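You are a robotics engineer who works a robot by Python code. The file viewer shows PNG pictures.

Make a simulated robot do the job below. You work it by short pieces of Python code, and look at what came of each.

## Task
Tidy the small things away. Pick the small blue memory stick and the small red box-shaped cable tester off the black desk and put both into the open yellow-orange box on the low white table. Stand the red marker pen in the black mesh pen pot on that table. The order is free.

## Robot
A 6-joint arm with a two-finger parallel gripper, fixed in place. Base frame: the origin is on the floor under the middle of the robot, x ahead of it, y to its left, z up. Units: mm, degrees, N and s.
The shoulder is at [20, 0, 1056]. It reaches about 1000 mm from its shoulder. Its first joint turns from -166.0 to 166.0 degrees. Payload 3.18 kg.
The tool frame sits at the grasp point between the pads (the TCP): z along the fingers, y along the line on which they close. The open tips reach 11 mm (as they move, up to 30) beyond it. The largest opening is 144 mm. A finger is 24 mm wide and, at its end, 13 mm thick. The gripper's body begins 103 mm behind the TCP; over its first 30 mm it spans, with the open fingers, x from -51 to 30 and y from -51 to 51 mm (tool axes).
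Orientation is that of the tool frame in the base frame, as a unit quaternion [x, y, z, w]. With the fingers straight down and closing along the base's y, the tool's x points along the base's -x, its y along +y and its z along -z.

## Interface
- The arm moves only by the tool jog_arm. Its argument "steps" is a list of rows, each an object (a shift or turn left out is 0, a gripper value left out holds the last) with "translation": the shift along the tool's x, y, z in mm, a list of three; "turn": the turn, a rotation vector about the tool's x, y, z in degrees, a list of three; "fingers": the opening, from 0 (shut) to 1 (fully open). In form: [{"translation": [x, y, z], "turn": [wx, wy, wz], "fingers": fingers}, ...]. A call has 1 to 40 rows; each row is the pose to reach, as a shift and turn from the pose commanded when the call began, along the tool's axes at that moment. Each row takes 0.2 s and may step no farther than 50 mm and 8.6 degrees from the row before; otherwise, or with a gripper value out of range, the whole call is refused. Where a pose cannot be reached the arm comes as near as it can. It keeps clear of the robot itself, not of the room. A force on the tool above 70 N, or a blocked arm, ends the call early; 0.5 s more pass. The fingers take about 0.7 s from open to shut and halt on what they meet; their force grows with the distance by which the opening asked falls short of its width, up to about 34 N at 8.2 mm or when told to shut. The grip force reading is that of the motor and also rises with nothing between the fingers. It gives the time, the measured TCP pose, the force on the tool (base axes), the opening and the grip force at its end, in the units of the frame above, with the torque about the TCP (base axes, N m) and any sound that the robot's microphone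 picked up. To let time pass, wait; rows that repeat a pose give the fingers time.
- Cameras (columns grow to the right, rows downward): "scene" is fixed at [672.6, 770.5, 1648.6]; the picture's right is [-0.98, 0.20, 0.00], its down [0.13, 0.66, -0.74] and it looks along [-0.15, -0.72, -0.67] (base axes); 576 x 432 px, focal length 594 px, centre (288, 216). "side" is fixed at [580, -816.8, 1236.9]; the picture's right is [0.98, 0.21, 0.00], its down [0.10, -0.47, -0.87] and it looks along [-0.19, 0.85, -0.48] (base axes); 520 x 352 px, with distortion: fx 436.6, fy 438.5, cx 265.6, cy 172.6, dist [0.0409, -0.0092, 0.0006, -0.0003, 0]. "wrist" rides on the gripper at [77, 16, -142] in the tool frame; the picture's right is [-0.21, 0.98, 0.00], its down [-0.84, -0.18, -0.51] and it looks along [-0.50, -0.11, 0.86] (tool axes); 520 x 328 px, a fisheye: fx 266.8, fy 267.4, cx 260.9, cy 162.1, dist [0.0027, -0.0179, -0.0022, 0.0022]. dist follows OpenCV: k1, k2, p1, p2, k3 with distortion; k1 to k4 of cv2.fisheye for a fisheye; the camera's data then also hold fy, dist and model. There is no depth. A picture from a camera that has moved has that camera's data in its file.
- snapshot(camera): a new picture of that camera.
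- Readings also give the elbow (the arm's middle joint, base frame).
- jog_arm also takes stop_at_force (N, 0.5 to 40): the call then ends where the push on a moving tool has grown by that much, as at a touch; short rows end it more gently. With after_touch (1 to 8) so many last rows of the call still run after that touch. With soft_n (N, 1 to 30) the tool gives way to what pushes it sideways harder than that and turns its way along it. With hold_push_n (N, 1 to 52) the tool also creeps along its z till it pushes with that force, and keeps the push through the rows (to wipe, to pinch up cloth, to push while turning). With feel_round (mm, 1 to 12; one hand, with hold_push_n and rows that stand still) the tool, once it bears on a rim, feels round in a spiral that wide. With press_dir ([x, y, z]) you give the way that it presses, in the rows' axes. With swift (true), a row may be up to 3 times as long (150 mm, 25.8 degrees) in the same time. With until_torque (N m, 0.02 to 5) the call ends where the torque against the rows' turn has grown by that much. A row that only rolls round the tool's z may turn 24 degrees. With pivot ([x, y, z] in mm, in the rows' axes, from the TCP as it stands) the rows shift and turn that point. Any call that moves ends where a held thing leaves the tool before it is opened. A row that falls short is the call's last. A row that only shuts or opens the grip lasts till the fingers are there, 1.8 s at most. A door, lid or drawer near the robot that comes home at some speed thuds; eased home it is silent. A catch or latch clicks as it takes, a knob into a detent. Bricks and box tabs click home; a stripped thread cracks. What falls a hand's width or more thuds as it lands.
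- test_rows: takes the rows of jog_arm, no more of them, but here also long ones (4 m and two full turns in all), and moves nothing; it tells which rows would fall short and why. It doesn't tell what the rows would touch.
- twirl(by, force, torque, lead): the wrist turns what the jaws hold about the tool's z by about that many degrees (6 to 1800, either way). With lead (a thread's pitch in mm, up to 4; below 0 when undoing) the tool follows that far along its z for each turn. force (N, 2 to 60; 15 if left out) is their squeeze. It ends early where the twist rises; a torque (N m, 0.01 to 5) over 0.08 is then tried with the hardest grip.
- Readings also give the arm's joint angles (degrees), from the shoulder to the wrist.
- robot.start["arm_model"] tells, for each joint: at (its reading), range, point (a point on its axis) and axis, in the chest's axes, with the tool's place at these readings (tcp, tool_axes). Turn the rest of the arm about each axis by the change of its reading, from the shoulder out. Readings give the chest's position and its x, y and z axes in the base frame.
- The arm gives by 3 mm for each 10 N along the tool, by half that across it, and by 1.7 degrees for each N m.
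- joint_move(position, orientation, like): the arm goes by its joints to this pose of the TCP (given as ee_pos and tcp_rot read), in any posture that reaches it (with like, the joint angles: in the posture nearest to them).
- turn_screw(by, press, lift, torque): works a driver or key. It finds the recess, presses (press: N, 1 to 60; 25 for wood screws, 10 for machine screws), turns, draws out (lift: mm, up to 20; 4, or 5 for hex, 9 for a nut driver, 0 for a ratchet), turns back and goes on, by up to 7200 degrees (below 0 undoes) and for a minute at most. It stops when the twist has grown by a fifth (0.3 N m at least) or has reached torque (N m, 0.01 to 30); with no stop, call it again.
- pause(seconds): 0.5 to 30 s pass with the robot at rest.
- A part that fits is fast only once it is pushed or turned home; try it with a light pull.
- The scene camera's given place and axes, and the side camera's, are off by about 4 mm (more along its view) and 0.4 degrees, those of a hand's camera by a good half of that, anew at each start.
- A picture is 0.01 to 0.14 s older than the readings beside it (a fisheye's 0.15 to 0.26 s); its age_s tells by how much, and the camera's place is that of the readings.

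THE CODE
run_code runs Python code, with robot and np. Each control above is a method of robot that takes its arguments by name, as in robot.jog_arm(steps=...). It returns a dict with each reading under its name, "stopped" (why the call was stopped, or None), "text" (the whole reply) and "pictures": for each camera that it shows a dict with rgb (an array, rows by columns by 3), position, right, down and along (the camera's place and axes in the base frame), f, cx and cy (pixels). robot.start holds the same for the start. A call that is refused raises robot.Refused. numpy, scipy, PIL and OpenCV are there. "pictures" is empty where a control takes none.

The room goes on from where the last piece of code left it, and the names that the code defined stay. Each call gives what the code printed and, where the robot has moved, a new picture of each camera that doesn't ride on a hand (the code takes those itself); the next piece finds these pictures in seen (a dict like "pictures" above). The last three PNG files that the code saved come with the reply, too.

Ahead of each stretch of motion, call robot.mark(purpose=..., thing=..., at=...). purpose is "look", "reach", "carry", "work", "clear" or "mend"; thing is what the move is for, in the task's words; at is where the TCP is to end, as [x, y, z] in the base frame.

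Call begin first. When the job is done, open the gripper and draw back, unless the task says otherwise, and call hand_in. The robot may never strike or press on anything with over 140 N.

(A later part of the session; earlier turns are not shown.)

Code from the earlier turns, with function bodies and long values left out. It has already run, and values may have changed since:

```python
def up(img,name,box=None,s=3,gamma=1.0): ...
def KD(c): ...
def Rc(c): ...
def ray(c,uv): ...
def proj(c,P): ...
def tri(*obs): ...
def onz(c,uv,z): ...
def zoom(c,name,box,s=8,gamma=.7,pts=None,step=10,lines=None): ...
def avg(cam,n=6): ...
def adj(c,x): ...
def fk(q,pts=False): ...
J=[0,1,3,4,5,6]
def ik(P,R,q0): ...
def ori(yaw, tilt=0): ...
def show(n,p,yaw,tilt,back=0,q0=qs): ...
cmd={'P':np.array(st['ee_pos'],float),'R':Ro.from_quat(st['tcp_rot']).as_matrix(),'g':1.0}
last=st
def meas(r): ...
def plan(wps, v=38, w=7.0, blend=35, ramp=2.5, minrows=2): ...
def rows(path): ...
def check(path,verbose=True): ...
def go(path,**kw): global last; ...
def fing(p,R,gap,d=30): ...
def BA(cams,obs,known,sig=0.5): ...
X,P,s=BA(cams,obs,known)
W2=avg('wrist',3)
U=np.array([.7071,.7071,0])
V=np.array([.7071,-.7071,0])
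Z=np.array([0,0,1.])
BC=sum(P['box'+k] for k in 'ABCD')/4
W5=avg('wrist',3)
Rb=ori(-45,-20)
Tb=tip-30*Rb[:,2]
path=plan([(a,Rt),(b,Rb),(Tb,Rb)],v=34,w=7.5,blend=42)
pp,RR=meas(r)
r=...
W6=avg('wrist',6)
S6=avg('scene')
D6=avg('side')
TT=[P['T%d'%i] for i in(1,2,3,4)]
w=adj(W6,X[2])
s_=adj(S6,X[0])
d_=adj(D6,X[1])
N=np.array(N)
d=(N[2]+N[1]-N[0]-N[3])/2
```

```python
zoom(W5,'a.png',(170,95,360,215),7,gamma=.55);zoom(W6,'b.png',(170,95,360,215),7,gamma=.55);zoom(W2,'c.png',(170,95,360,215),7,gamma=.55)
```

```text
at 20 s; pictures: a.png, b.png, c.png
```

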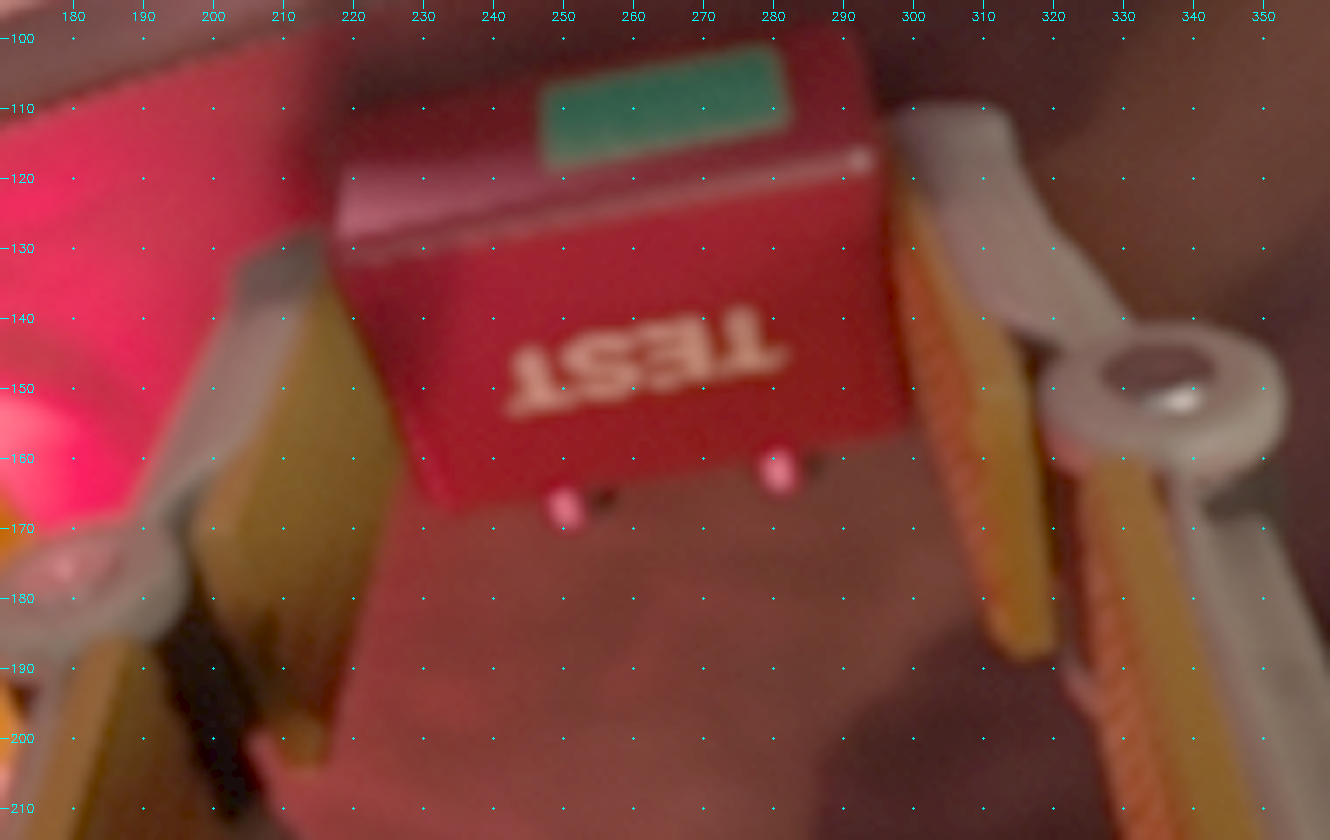

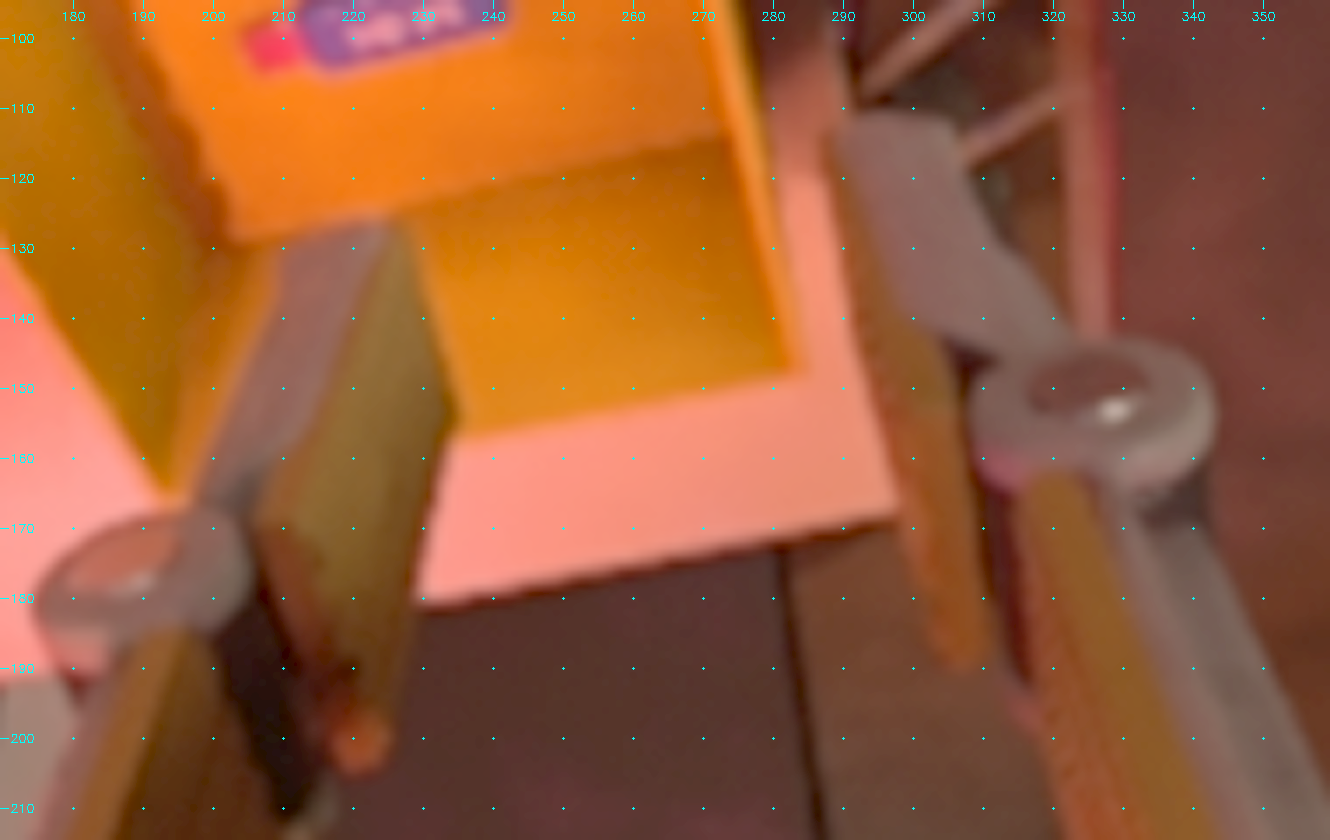

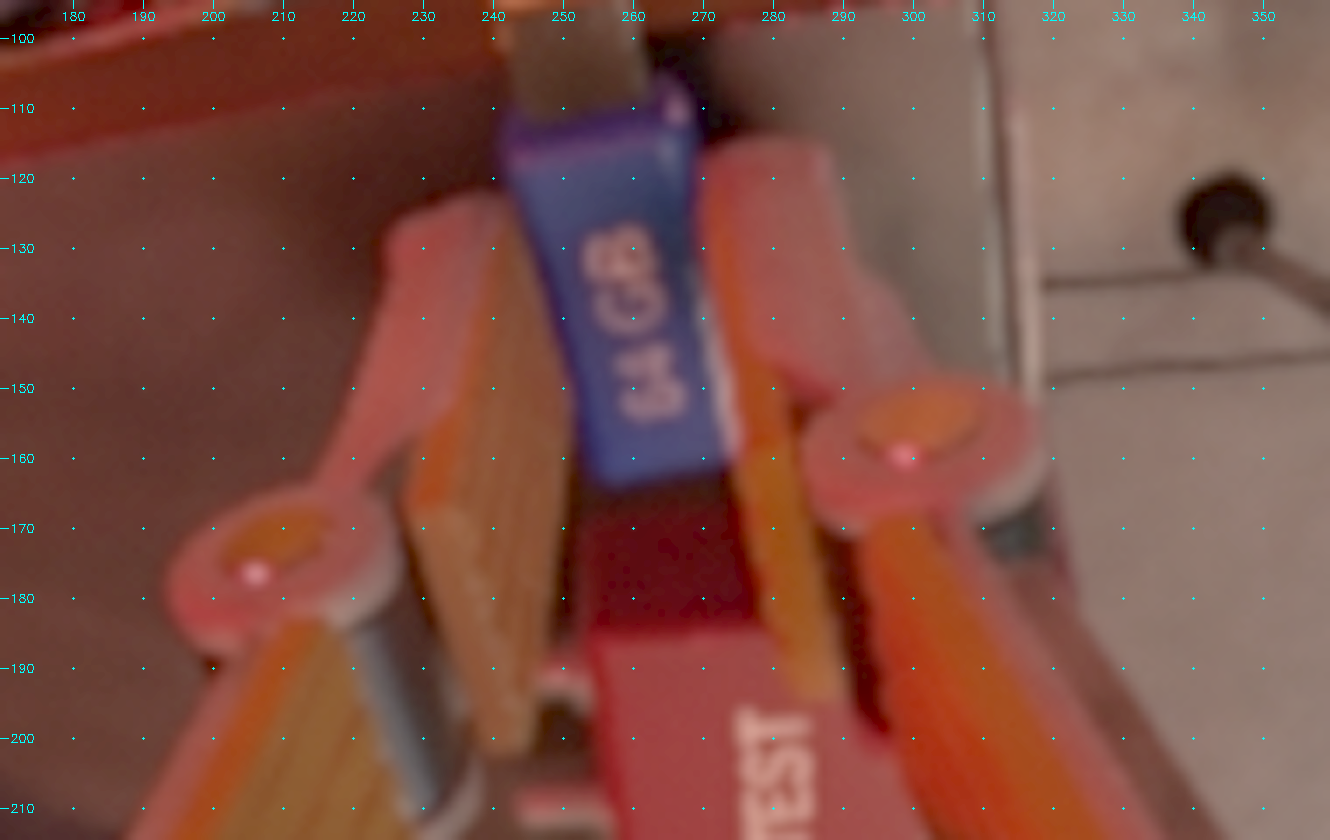

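```python
N2=np.array([tri((s_,b),(d_,c))[0] for b,c in [((199,309.7),(405.8,175.3)),((184,301.3),(419,182.5)),((165.5,318.7),(435.3,175.5)),((181.3,328),(420.7,168.2))]]);print(N2.mean(0))
C=(N2.mean(0)+N.mean(0))/2
Rt=ori(-44.5,-16);vt=np.array([np.cos(np.radians(-44.5)),np.sin(np.radians(-44.5)),0])
Gt=np.array([C[0],C[1],754.5])+3*vt;T=Gt-30*Rt[:,2]
cmd['g']=72/144
path=plan([(T+50*Z-6*vt,Rt,72),(T,Rt,72)],v=26,blend=22,ramp=2.5);check(path)
```

```text
[731.25  52.67 770.3 ]
[659. -57. 818.] tip [666. -64. 790.] 72 [ -1.  48.   0.  89. -27.  32.  69.] 0.0
[667. -43. 820.] tip [674. -50. 792.] 72 [ -2.  49.   0.  86. -26.  34.  68.] 0.0
[678. -21. 823.] tip [685. -28. 794.] 72 [ -4.  51.   0.  82. -24.  37.  67.] 0.0
[690.   0. 826.] tip [697.  -6. 797.] 72 [ -5.  52.   0.  78. -22.  40.  66.] 0.0
[702.  22. 828.] tip [709.  16. 800.] 72 [ -7.  54.   0.  73. -20.  44.  65.] 0.0
[714.  43. 831.] tip [720.  37. 802.] 72 [ -9.  56.   0.  68. -18.  47.  65.] 0.0
[722.  56. 823.] tip [728.  50. 795.] 72 [ -9.  59.   0.  64. -17.  49.  64.] 0.0
[726.  56. 802.] tip [732.  51. 773.] 72 [ -9.  61.   0.  63. -17.  48.  65.] 0.0
[727.  55. 786.] tip [733.  49. 758.] 72 [ -9.  63.   0.  63. -18.  47.  65.] 0.0
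[727.  55. 783.] tip [733.  49. 754.] 72 [ -9.  63.   0.  62. -18.  46.  65.] 0.0
every row is in reach
at 20 s; pictures: scene, side
```

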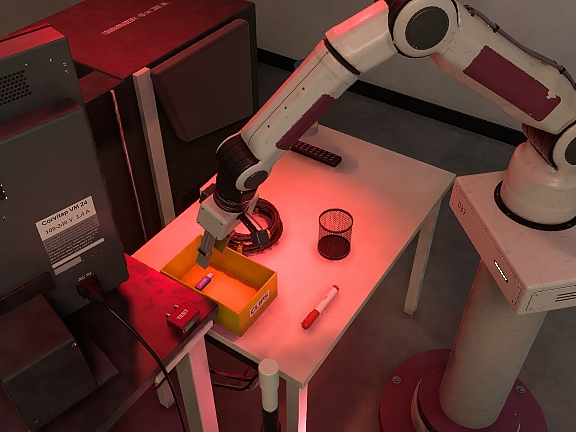

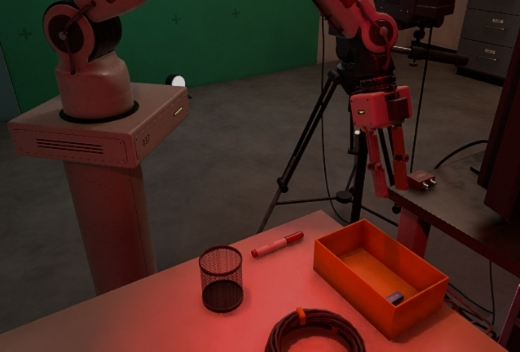

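```python
robot.mark(purpose='mend',thing='small red box-shaped cable tester',at=T.round(1).tolist())
r=go(path)
W7=avg('wrist',3);D7=avg('side',3);zoom(adj(W7,X[2]),'a.png',(160,60,360,240),5,step=20,lines=fing(*meas(r),72),pts=N2);zoom(D7,'b.png',(380,130,470,215),10)
```

```text
time_s: 22.7
ee_pos: [726.5, 54.5, 785.0]
tcp_rot: [0.375, 0.917, -0.054, 0.129]
contact_force: [-0.6, -0.2, -0.4]
ft_torque: [0.02, 0.03, 0.04]
finger_gap: 72.0
finger_force: 0.0
joint angles: [-9.2, 62.4, 0.0, 63.1, -18.2, 46.3, 65.3]
elbow: [382.3, 60.5, 1204.2]
joints allow a turn about the tool's z of: [100.0, -230.0]
chest position: [-1.0, 0.3, 1057.0]
chest axes: [[1.0, 0.0, 0.0], [0.0, 1.0, 0.0], [0.0, 0.0, 1.0]]
stopped None err [-0.75 -0.34  1.66] [-0.14  0.04 -0.  ]
at 23 s; pictures: scene, side, a.png, b.png
```

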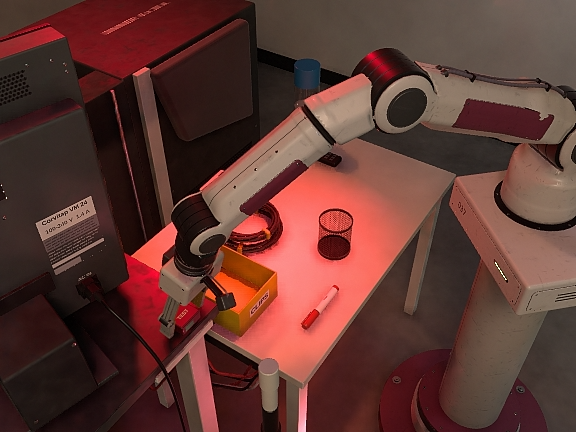

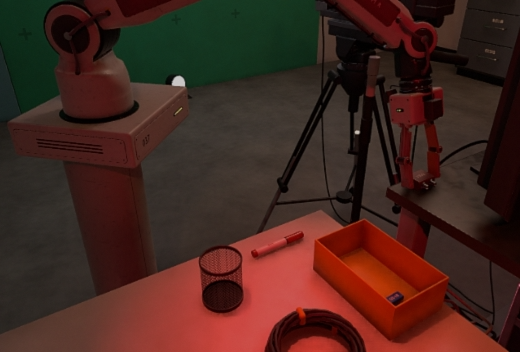

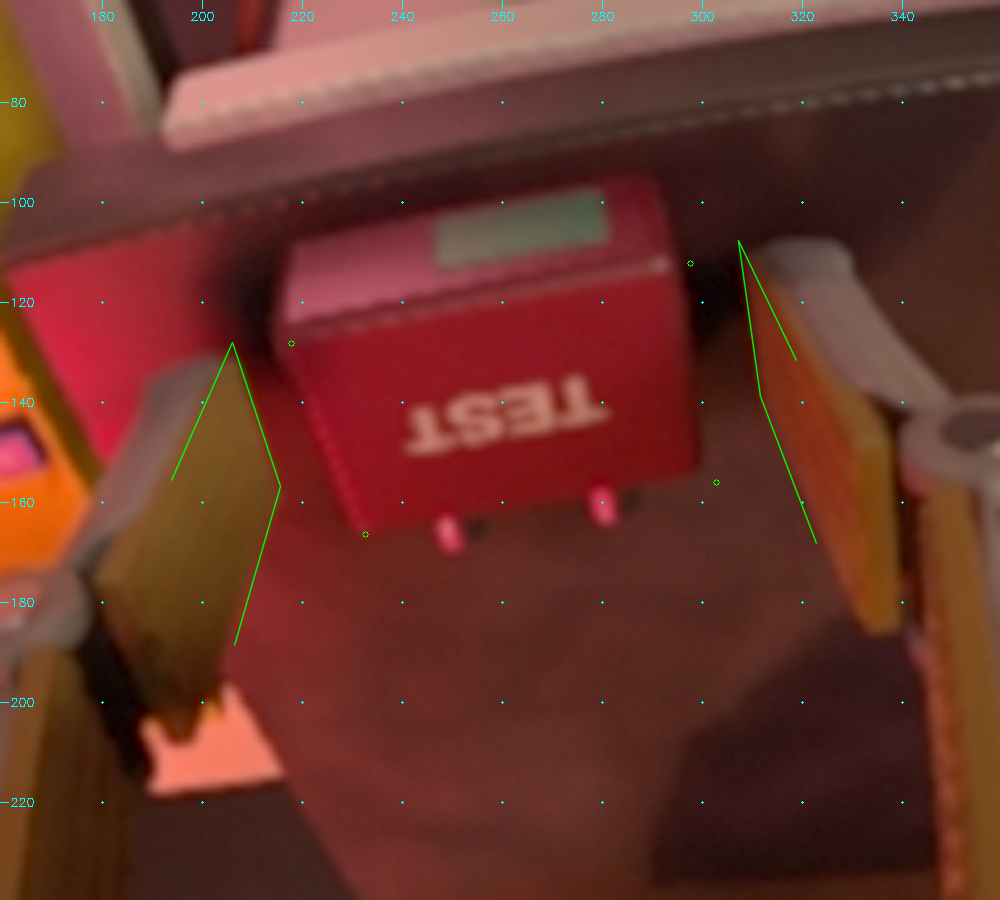

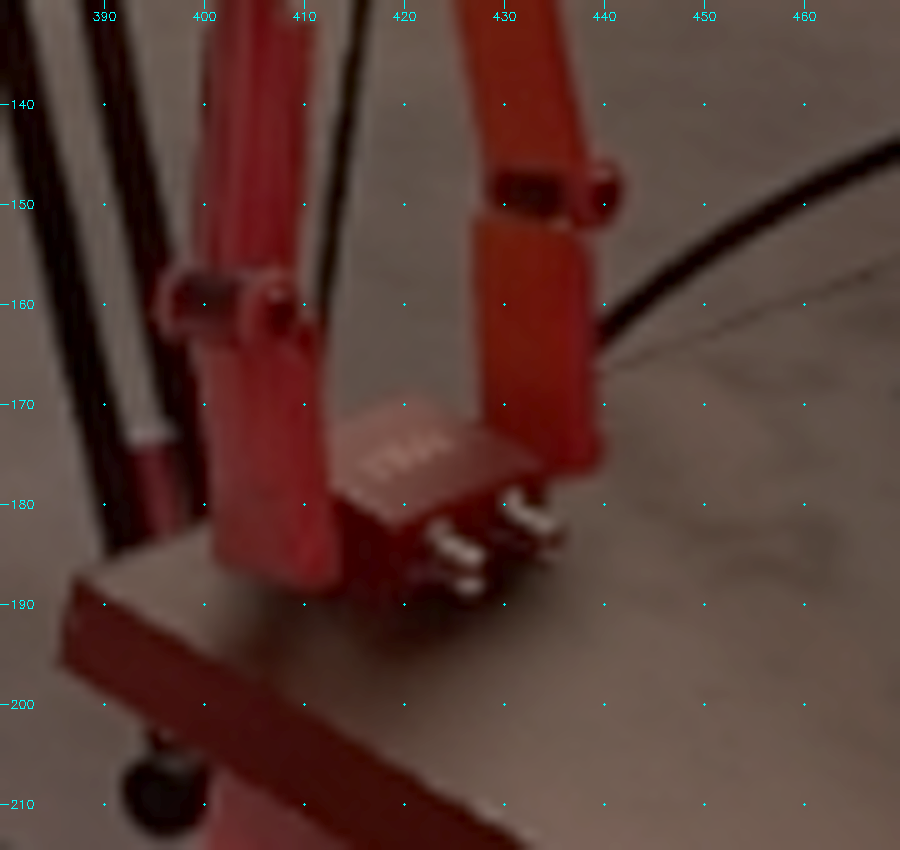

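```python
T2=cmd['P']-3*Z-1.5*vt
r=go([(T2,Rt,66/144),(T2,Rt,0.)]);Tgrip=meas(r)[0]
if 48<r['finger_gap']<55:
    robot.mark(purpose='mend',thing='small red box-shaped cable tester',at=(T2+24*Z).round(1).tolist())
    r=go(plan([(T2+24*Z,Rt)],v=12,ramp=2))
W8=avg('wrist',3);D8=avg('side',3);zoom(adj(W8,X[2]),'a.png',(160,60,360,240),5,step=20);zoom(D8,'b.png',(380,130,470,215),10)
```

```text
time_s: 24.0
ee_pos: [724.7, 55.9, 782.5]
tcp_rot: [0.374, 0.917, -0.054, 0.13]
contact_force: [0.1, 0.0, -0.2]
ft_torque: [0.04, -0.02, -0.04]
finger_gap: 52.2
finger_force: 33.6
joint angles: [-9.3, 62.5, 0.0, 63.5, -18.3, 45.8, 65.6]
elbow: [382.6, 58.9, 1202.5]
joints allow a turn about the tool's z of: [100.0, -230.0]
chest position: [-1.0, 0.3, 1057.0]
chest axes: [[1.0, 0.0, 0.0], [0.0, 1.0, 0.0], [0.0, 0.0, 1.0]]
stopped None err [-1.48  0.01  2.16] [-0.2  -0.06  0.11]
time_s: 25.3
ee_pos: [725.5, 55.5, 804.2]
tcp_rot: [0.374, 0.917, -0.054, 0.13]
contact_force: [-0.1, -0.3, -0.1]
ft_torque: [0.01, 0.04, -0.01]
finger_gap: 52.2
finger_force: 33.3
joint angles: [-9.4, 60.3, 0.0, 63.8, -17.8, 47.5, 64.9]
elbow: [375.3, 58.4, 1218.0]
joints allow a turn about the tool's z of: [100.0, -230.0]
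chest position: [-1.0, 0.3, 1057.0]
chest axes: [[1.0, 0.0, 0.0], [0.0, 1.0, 0.0], [0.0, 0.0, 1.0]]
stopped None err [-0.68 -0.39 -0.14] [-0.2  -0.06  0.11]
at 25 s; pictures: scene, side, a.png, b.png
```

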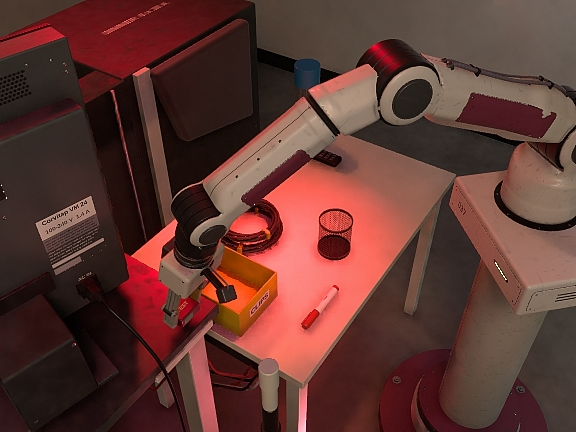

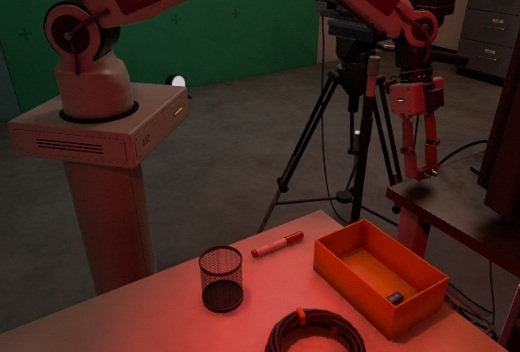

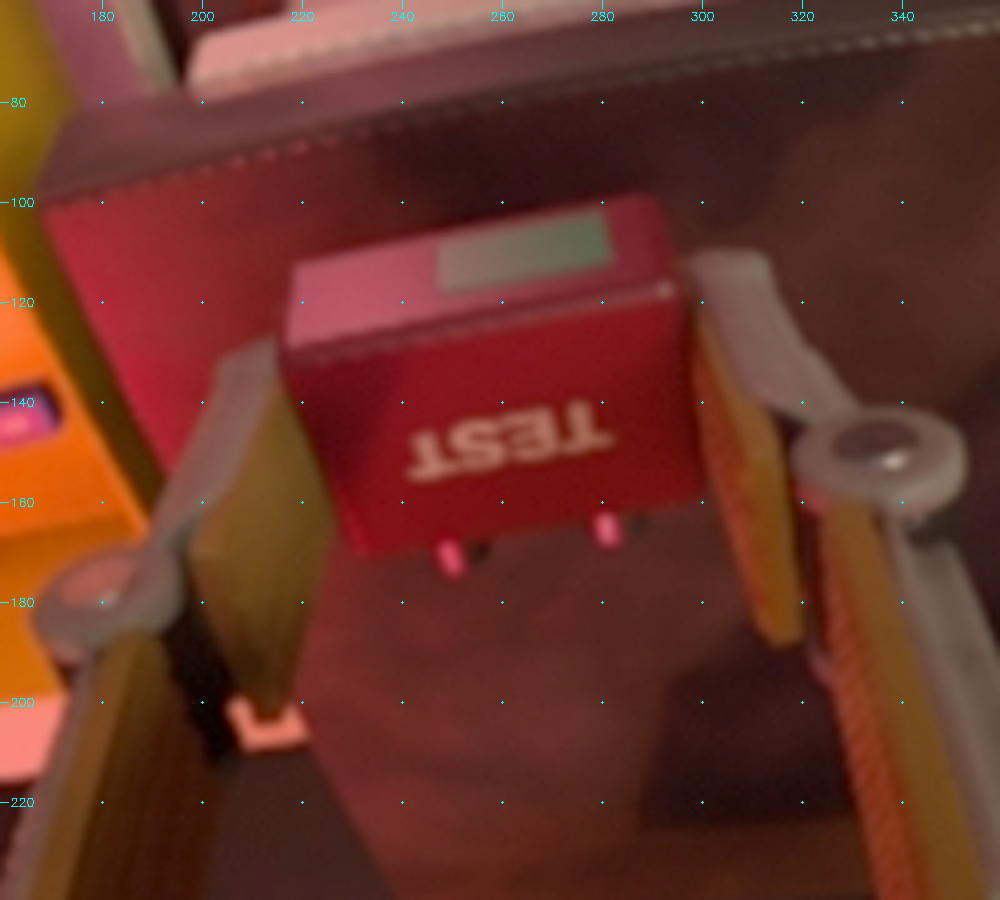

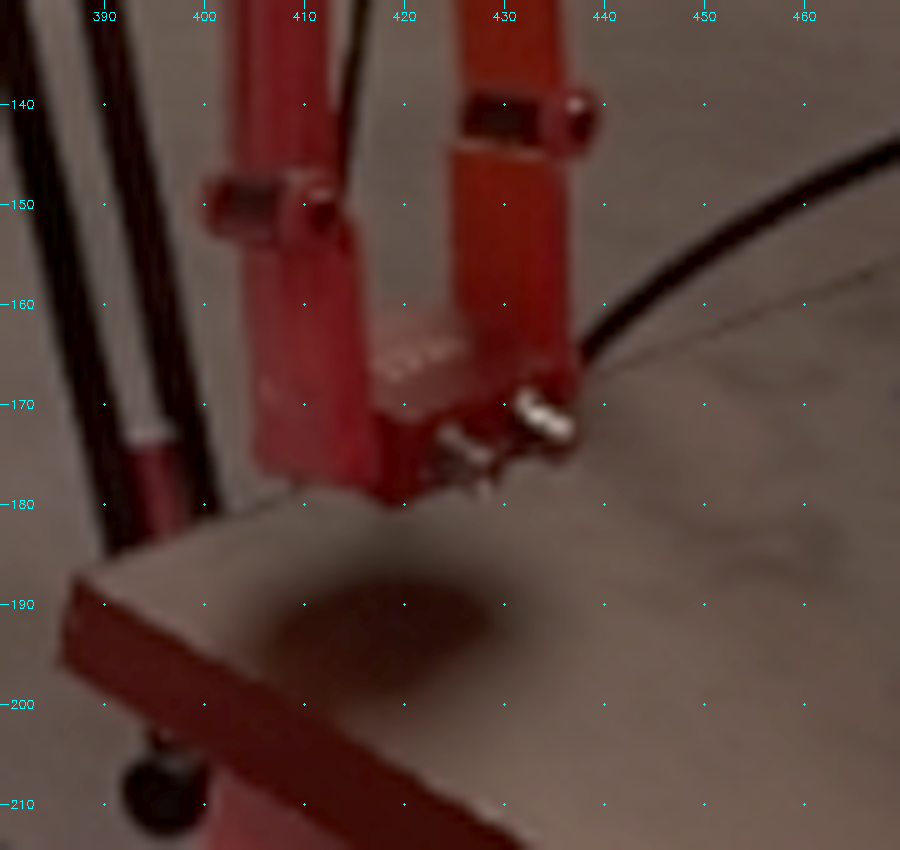

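```python
Rb=ori(-45,-16)
tip=BC-22*V;Tb=tip-30*Rb[:,2];Tb[2]=Tgrip[2]-146.3+8
b=Tb.copy();b[2]=804
path=plan([(b,Rb),(Tb,Rb)],v=27,blend=50,ramp=3)
print([ (round(float((p+30*R[:,2]-P['deskcorner'])@U)),round(p[2]-Tgrip[2])) for p,R,g in path])
t=robot.test_rows(steps=rows(path))['text'];print(t)
assert 'every row' in t
robot.mark(purpose='carry',thing='small red box-shaped cable tester',at=(Tb-8*Z).round(1).tolist())
r=go(path)
if not r['stopped'] and r['finger_gap']>47:
    r=go([(Tb-k*Z,Rb,cmd['g']) for k in(4,7,9,11,13)],stop_at_force=3)
W9=avg('wrist',3)
zoom(W9,'a.png',(0,0,520,328),2,step=40)
```

```text
[(63, 22), (51, 22), (27, 22), (1, 22), (-25, 22), (-50, 22), (-76, 21), (-95, 14), (-108, 1), (-114, -19), (-115, -45), (-115, -72), (-115, -98), (-115, -123), (-115, -136), (-115, -138)]
every row is in reach
time_s: 28.9
ee_pos: [629.4, -106.0, 645.3]
tcp_rot: [0.378, 0.915, -0.055, 0.129]
contact_force: [-0.4, 0.0, -1.4]
ft_torque: [0.0, -0.01, -0.03]
finger_gap: 52.2
finger_force: 33.4
joint angles: [5.4, 65.6, 0.0, 87.5, -35.8, 17.5, 72.9]
elbow: [393.3, -38.0, 1185.8]
joints allow a turn about the tool's z of: [100.0, -240.0]
chest position: [-1.0, 0.3, 1057.0]
chest axes: [[1.0, 0.0, 0.0], [0.0, 1.0, 0.0], [0.0, 0.0, 1.0]]
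stopped None err [-1.72 -1.2   1.1 ] [-0.21  0.04  0.08]
time_s: 30.5
ee_pos: [630.8, -105.7, 635.9]
tcp_rot: [0.378, 0.915, -0.054, 0.13]
contact_force: [-0.5, -0.8, 0.3]
ft_torque: [-0.01, 0.01, -0.02]
finger_gap: 52.2
finger_force: 34.1
joint angles: [5.5, 66.8, 0.0, 86.7, -36.7, 17.1, 73.9]
elbow: [395.3, -34.7, 1178.2]
joints allow a turn about the tool's z of: [100.0, -250.0]
chest position: [-1.0, 0.3, 1057.0]
chest axes: [[1.0, 0.0, 0.0], [0.0, 1.0, 0.0], [0.0, 0.0, 1.0]]
stopped in row 5: the force on the tool changed by as much as was asked; the commanded pose now lies on the row's line, as far along as the tool got
stopped stopped in row 5: the force on the tool changed by as much as was asked; the commanded pose now lies on the row's line, as far along as the tool got err [-0.32 -0.9   4.7 ] [-0.15 -0.11  0.1 ]
at 30 s; pictures: scene, side, a.png
```

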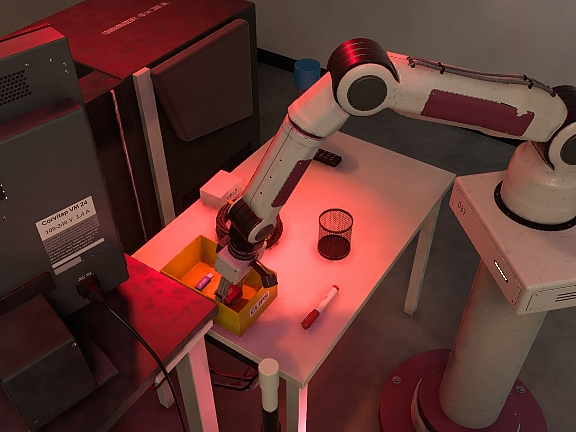

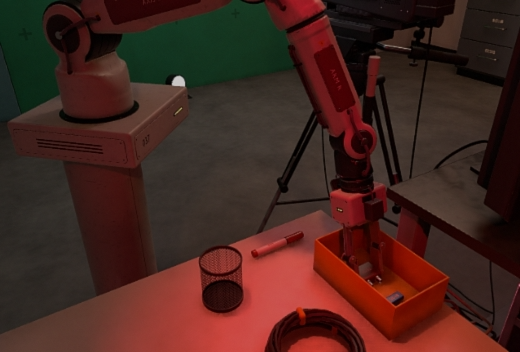

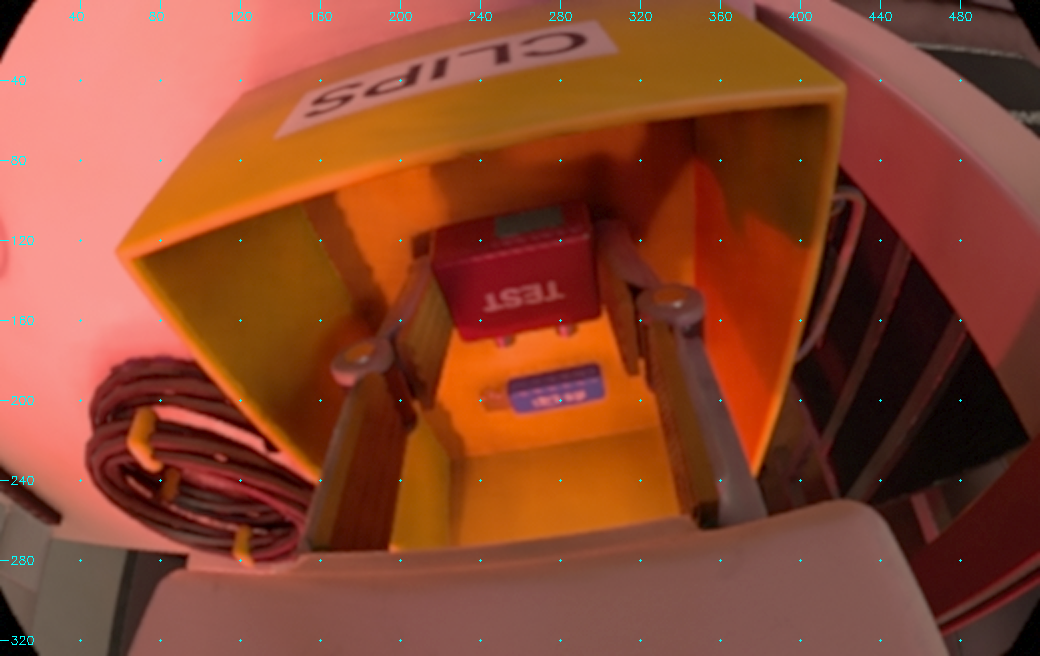

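```python
up1=cmd['P']+100*Z-14*V
robot.mark(purpose='clear',thing='small red box-shaped cable tester',at=up1.round(1).tolist())
p0=(cmd['P'].copy(),cmd['R'].copy(),65/144);cmd['g']=65/144
r=go([p0]+plan([(up1,cmd['R'],65)],v=36,ramp=2))
W10=avg('wrist',5);S10=avg('scene',8);D10=avg('side',8)
zoom(W10,'a.png',(0,0,520,328),2,step=40);zoom(S10,'b.png',(290,275,350,340),14,gamma=1);zoom(D10,'c.png',(240,220,315,268),14,gamma=.8)
```

```text
time_s: 32.4
ee_pos: [620.3, -95.6, 735.2]
tcp_rot: [0.378, 0.915, -0.054, 0.129]
contact_force: [0.6, 0.1, 0.4]
ft_torque: [0.01, 0.03, 0.01]
finger_gap: 64.7
finger_force: 0.1
joint angles: [4.5, 53.9, 0.0, 94.5, -29.0, 21.7, 66.5]
elbow: [356.7, -28.5, 1258.3]
joints allow a turn about the tool's z of: [100.0, -240.0]
chest position: [-1.0, 0.3, 1057.0]
chest axes: [[1.0, 0.0, 0.0], [0.0, 1.0, 0.0], [0.0, 0.0, 1.0]]
stopped None err [-0.6  0.2 -0.7] [ 0.04  0.1  -0.01]
at 32 s; pictures: scene, side, a.png, b.png, c.png
```

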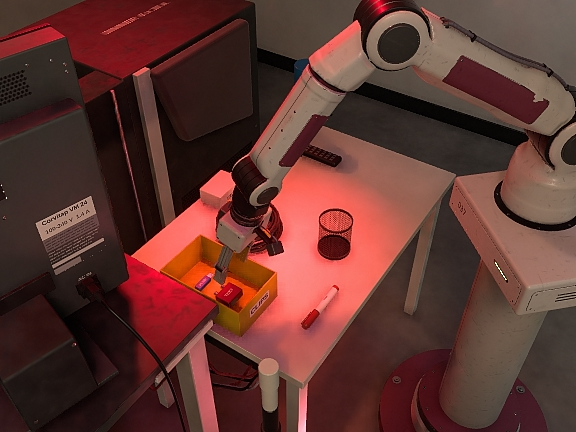

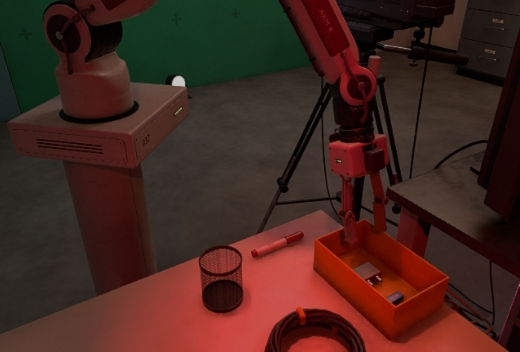

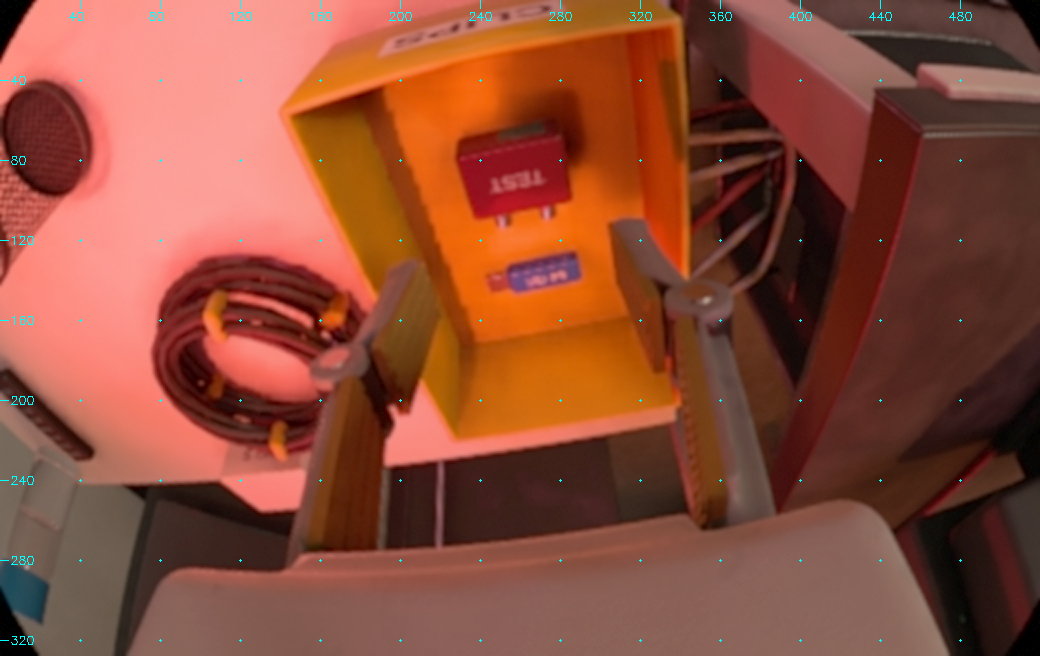

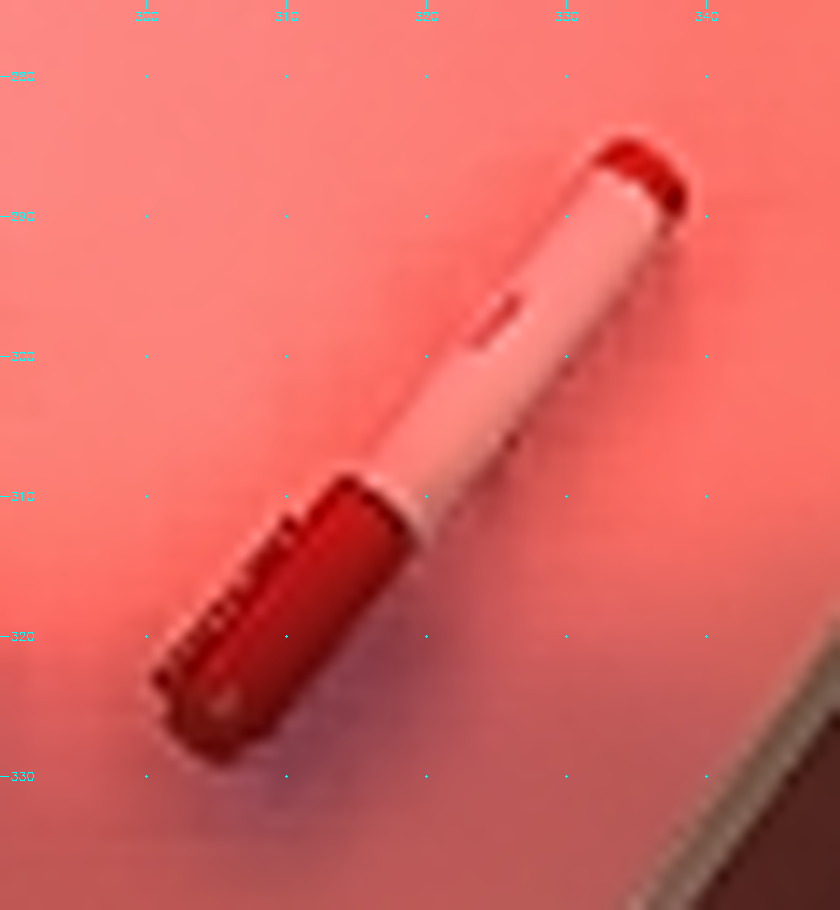

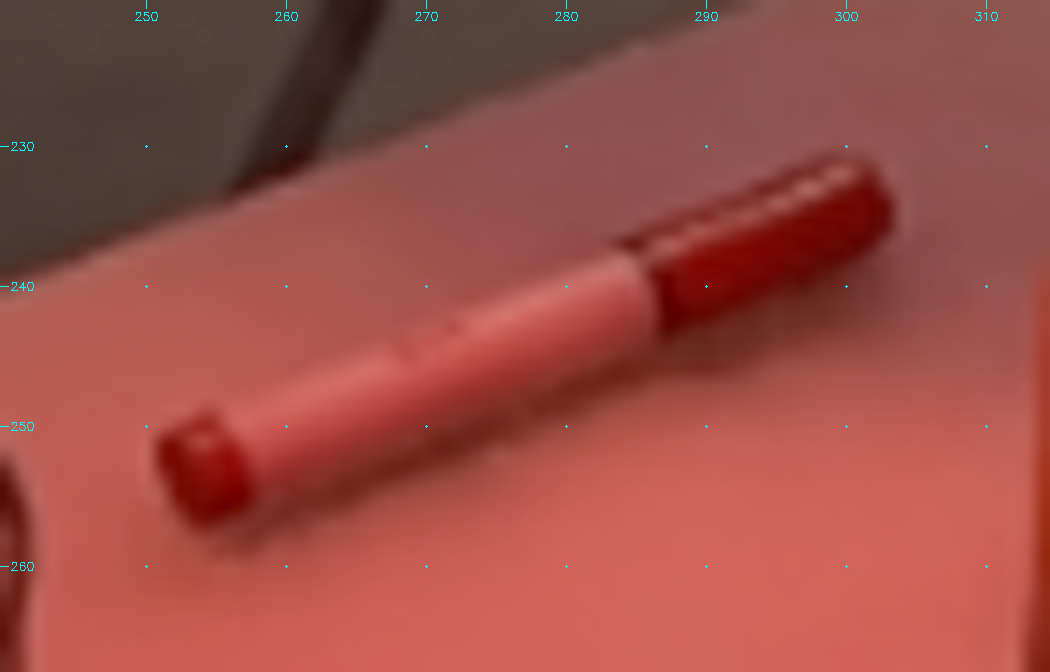

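```python
def handpts(gap):
    pts=[]
    def bx(x,y,z,n=4):
        for a in np.linspace(*x,n):
            for b in np.linspace(*y,n):
                for c in np.linspace(*z,n): pts.append((a,b,c))
    for s in(1,-1):
        bx((-12,12),(s*gap/2,s*(gap/2+13)),(-30,30),5);bx((-17,17),(s*gap/2,s*(gap/2+22)),(-50,-30),3);bx((-12,12),(s*20,s*45),(-103,-50),3)
    bx((-51,30),(-51,51),(-165,-103),5);bx((60,98),(-2,34),(-165,-125));bx((-45,45),(-45,45),(-310,-165),5)
    return np.array(pts)
def sdbox(p,c,ax,h):
    q=np.abs((p-c)@np.array(ax).T)-h;return np.linalg.norm(np.maximum(q,0),axis=1)+np.minimum(q.max(1),0)
def sdcyl(p,c,r,z1):
    a=np.hypot(p[:,0]-c[0],p[:,1]-c[1])-r;b=p[:,2]-z1;return np.hypot(np.maximum(a,0),np.maximum(b,0))+np.minimum(np.maximum(a,b),0)
def clear(path,extra=None,gap=None):
    q=np.array(last['joint angles'],float)
    for p,R,g in path:
        h=handpts(g*144 if gap is None else gap)@R.T+p;q,e=ik(p,R,q)
        o=dict(desk=sdbox(h,np.array([665.3,23.8,375])+500*U+300*V,[U,V,Z],[500,305,375]).min(),box=sdbox(h,np.r_[BC[:2],639],[U,V,Z],[69,109,39]).min(),pot=sdcyl(h,P['pot1'],41,695).min(),pole=sdcyl(h,P['pole'],18,952).min(),tab=h[:,2].min()-600,ped=sdbox(h,np.array([0,0,850]),np.eye(3),[160,160,45]).min())
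        print(p.round(0),q[J].round(0),{k:int(v) for k,v in o.items()},'' if extra is None else (p+R@extra).round(0))
    print(robot.test_rows(steps=rows(path))['text'])
tail=P['pentail'].copy();ud=P['pencap']-tail;ud[2]=0;ud/=np.linalg.norm(ud);yaw=np.degrees(np.arctan2(ud[1],ud[0]))-180;print(yaw)
Rp=ori(yaw,-27);Gp=tail+110*ud;Gp[2]=607.2;Tp=Gp-30*Rp[:,2];pre=Tp+42*Z
path=plan([((525,-15,742),ori(-105,-21),52),(pre,Rp,44)],v=34,w=7.5,blend=45);clear(path)
```

```text
-135.67259831760134
[619. -95. 736.] [  4.  54.  94. -30.  22.  68.] {'desk': 62, 'box': 25, 'pot': 195, 'pole': 272, 'tab': 103, 'ped': 355} 
[612. -88. 736.] [  3.  54.  95. -33.  23.  77.] {'desk': 61, 'box': 26, 'pot': 193, 'pole': 259, 'tab': 104, 'ped': 351} 
[601. -79. 737.] [  1.  53.  96. -36.  25.  88.] {'desk': 61, 'box': 26, 'pot': 189, 'pole': 241, 'tab': 104, 'ped': 348} 
[589. -69. 738.] [ -1.  53.  97. -37.  28.  98.] {'desk': 62, 'box': 27, 'pot': 184, 'pole': 224, 'tab': 105, 'ped': 345} 
[577. -59. 739.] [ -2.  53.  98. -37.  31. 107.] {'desk': 64, 'box': 27, 'pot': 179, 'pole': 209, 'tab': 105, 'ped': 344} 
[566. -49. 739.] [ -4.  53.  98. -36.  33. 115.] {'desk': 66, 'box': 28, 'pot': 176, 'pole': 197, 'tab': 106, 'ped': 342} 
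[554. -39. 740.] [ -5.  53.  98. -35.  36. 122.] {'desk': 71, 'box': 29, 'pot': 175, 'pole': 187, 'tab': 107, 'ped': 339} 
[542. -30. 741.] [ -7.  53.  98. -33.  38. 128.] {'desk': 77, 'box': 31, 'pot': 177, 'pole': 179, 'tab': 108, 'ped': 331} 
[531. -21. 739.] [ -8.  53.  97. -31.  41. 135.] {'desk': 84, 'box': 34, 'pot': 181, 'pole': 174, 'tab': 106, 'ped': 319} 
[520. -14. 732.] [ -8.  55.  96. -29.  43. 141.] {'desk': 91, 'box': 35, 'pot': 183, 'pole': 169, 'tab': 99, 'ped': 309} 
[510. -10. 719.] [ -9.  57.  95. -27.  46. 146.] {'desk': 91, 'box': 36, 'pot': 186, 'pole': 157, 'tab': 85, 'ped': 301} 
[499.  -6. 703.] [ -9.  59.  93. -24.  48. 152.] {'desk': 87, 'box': 43, 'pot': 187, 'pole': 145, 'tab': 70, 'ped': 295} 
[490.  -3. 688.] [ -9.  62.  91. -22.  50. 157.] {'desk': 78, 'box': 55, 'pot': 180, 'pole': 140, 'tab': 55, 'ped': 290} 
[483.  -1. 678.] [ -9.  63.  90. -20.  51. 160.] {'desk': 73, 'box': 58, 'pot': 175, 'pole': 139, 'tab': 45, 'ped': 287} 
[482.  -0. 676.] [ -9.  64.  89. -20.  51. 160.] {'desk': 72, 'box': 59, 'pot': 174, 'pole': 139, 'tab': 43, 'ped': 287} 
every row is in reach
at 32 s; pictures: scene, side
```

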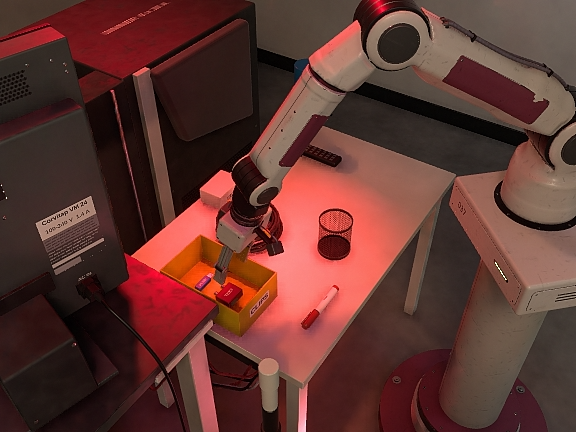

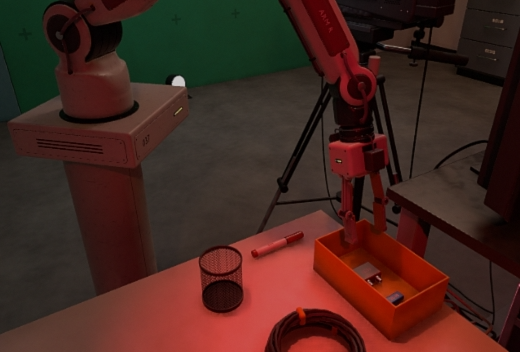

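```python
robot.mark(purpose='reach',thing='red marker pen',at=Tp.round(1).tolist())
r=go(path)
W11=avg('wrist',5);w=adj(W11,X[2]);D11=avg('side',4)
zoom(w,'a.png',(0,0,520,328),2,step=40,pts=[P['pot0'],P['pot1']]);zoom(w,'b.png',(190,60,340,240),6,lines=fing(Tp,Rp,44),pts=[P[k] for k in('pentail','penjoint','pencap')]);zoom(adj(D11,X[1]),'c.png',(240,180,330,268),10,lines=fing(*meas(r),44))
```

```text
time_s: 35.7
ee_pos: [482.2, 0.4, 676.1]
tcp_rot: [0.901, 0.366, -0.216, 0.087]
contact_force: [-0.2, 0.0, -0.2]
ft_torque: [-0.02, -0.04, 0.0]
finger_gap: 44.1
finger_force: 0.2
joint angles: [-8.8, 63.5, 0.0, 89.8, -19.8, 50.8, 160.5]
elbow: [383.9, 57.0, 1195.6]
joints allow a turn about the tool's z of: [10.0, -330.0]
chest position: [-1.0, 0.3, 1057.0]
chest axes: [[1.0, 0.0, 0.0], [0.0, 1.0, 0.0], [0.0, 0.0, 1.0]]
stopped None err [0.47 0.52 0.17] [ 0.1   0.   -0.13]
at 36 s; pictures: scene, side, a.png, b.png, c.png
```

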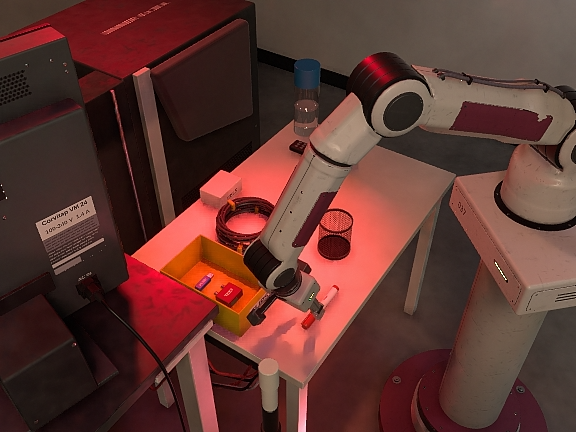

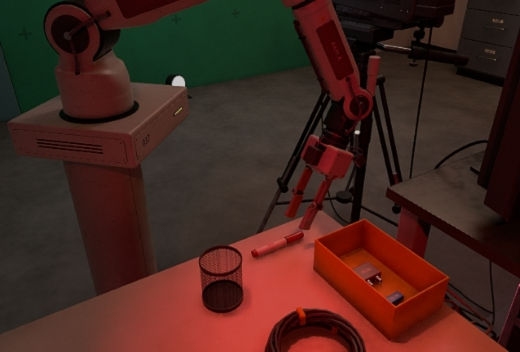

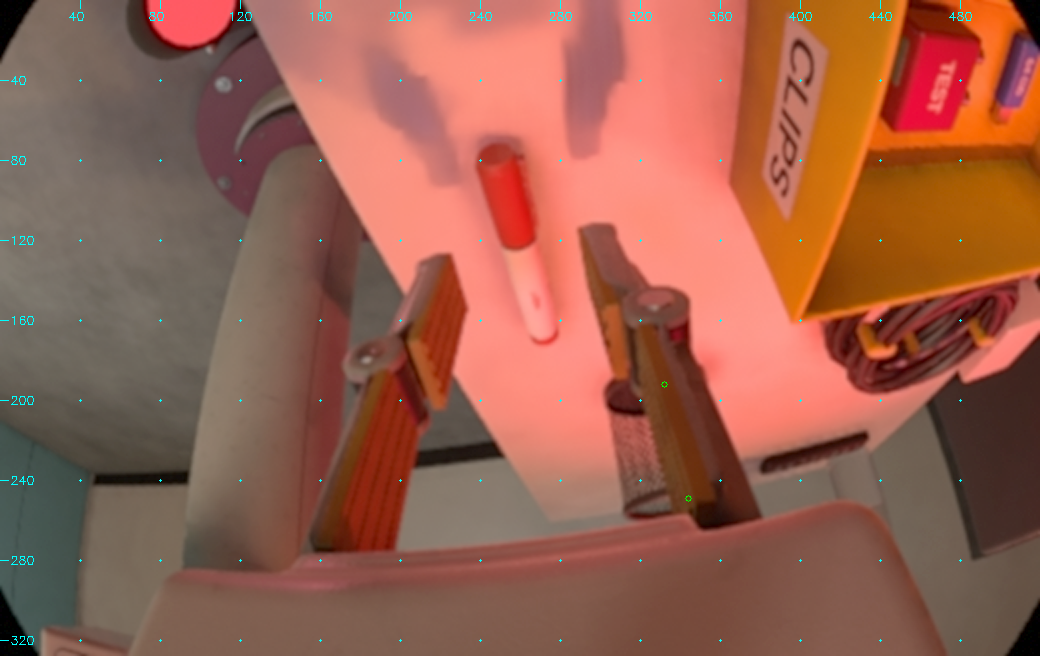

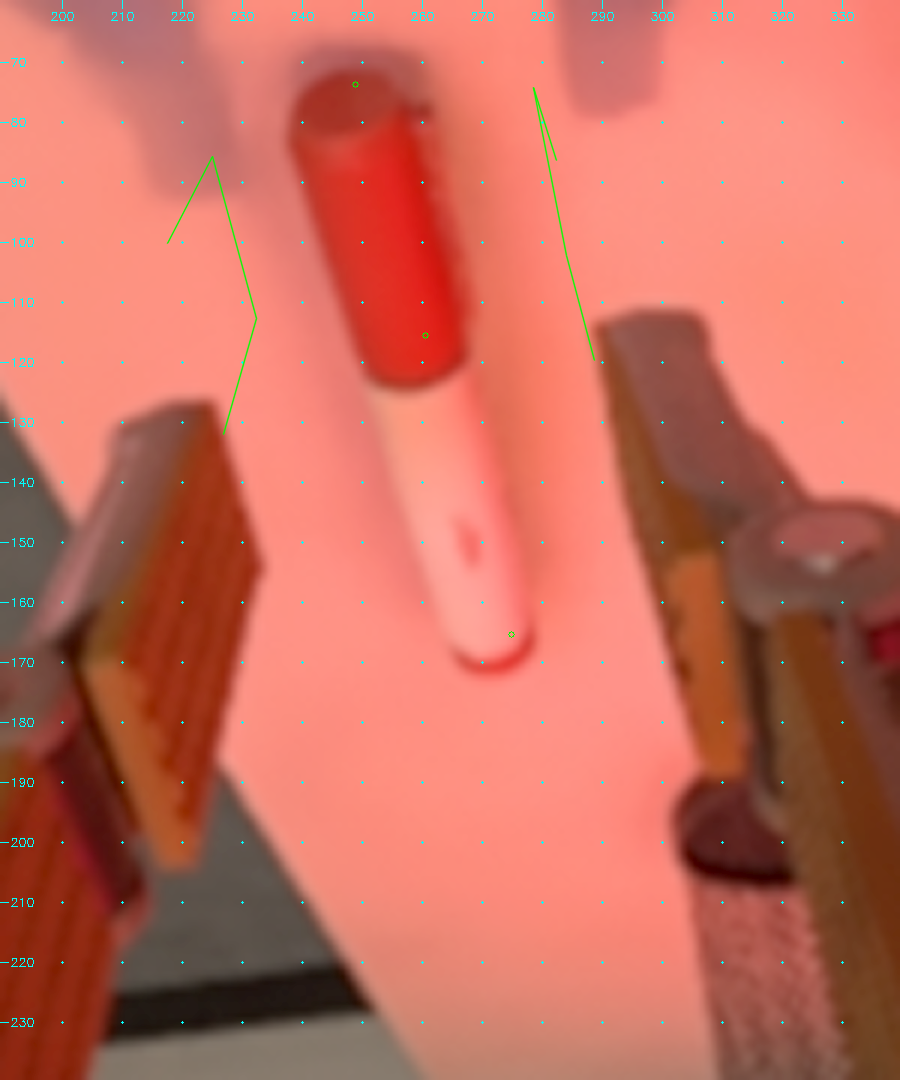

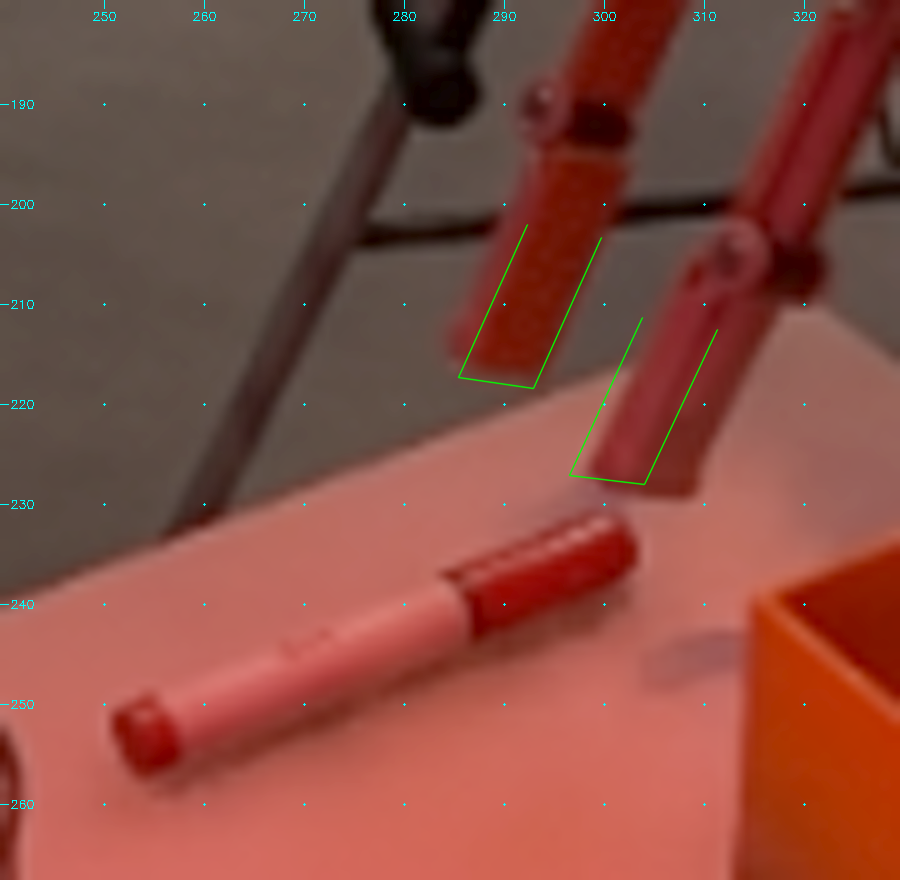

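```python
e=[onz(w,uv,609.5) for uv in[(247,77),(258.5,119.5),(271.7,166.5)]];print(e,np.linalg.norm(e[0]-e[2]))
ud=e[0]-e[2];ud/=np.linalg.norm(ud);yaw2=np.degrees(np.arctan2(ud[1],ud[0]))-180;print(yaw2)
Rp=ori((yaw+yaw2)/2,-27);Gp=e[0]-23*ud;Gp[2]=606.2;Tp=Gp-30*Rp[:,2]-np.array([.4,.5,0]);print(Tp)
r=go(plan([(Tp,Rp,42)],v=15,ramp=2)+[(Tp,Rp,0.)]);pg,Rg=meas(r)
W12=avg('wrist',4);w=adj(W12,X[2]);D12=avg('side',4)
zoom(w,'b.png',(190,80,340,240),6,pts=e);zoom(adj(D12,X[1]),'c.png',(240,190,330,268),10)
```

```text
[array([485.3,   6. , 609.5]), array([449. , -28. , 609.5]), array([390. , -84.5, 609.5])] 131.42427477448754
-136.47986320098374
[478.03  -0.89 632.93]
time_s: 38.1
ee_pos: [477.5, -0.6, 634.0]
tcp_rot: [0.903, 0.362, -0.216, 0.086]
contact_force: [0.2, -0.3, 0.2]
ft_torque: [0.0, 0.01, 0.0]
finger_gap: 20.5
finger_force: 33.7
joint angles: [-8.6, 68.8, 0.0, 87.3, -20.3, 48.2, 161.8]
elbow: [394.5, 59.5, 1162.7]
joints allow a turn about the tool's z of: [10.0, -330.0]
chest position: [-1.0, 0.3, 1057.0]
chest axes: [[1.0, 0.0, 0.0], [0.0, 1.0, 0.0], [0.0, 0.0, 1.0]]
stopped None err [-0.53  0.29  1.07] [ 0.13 -0.04 -0.25]
at 38 s; pictures: scene, side, b.png, c.png
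```

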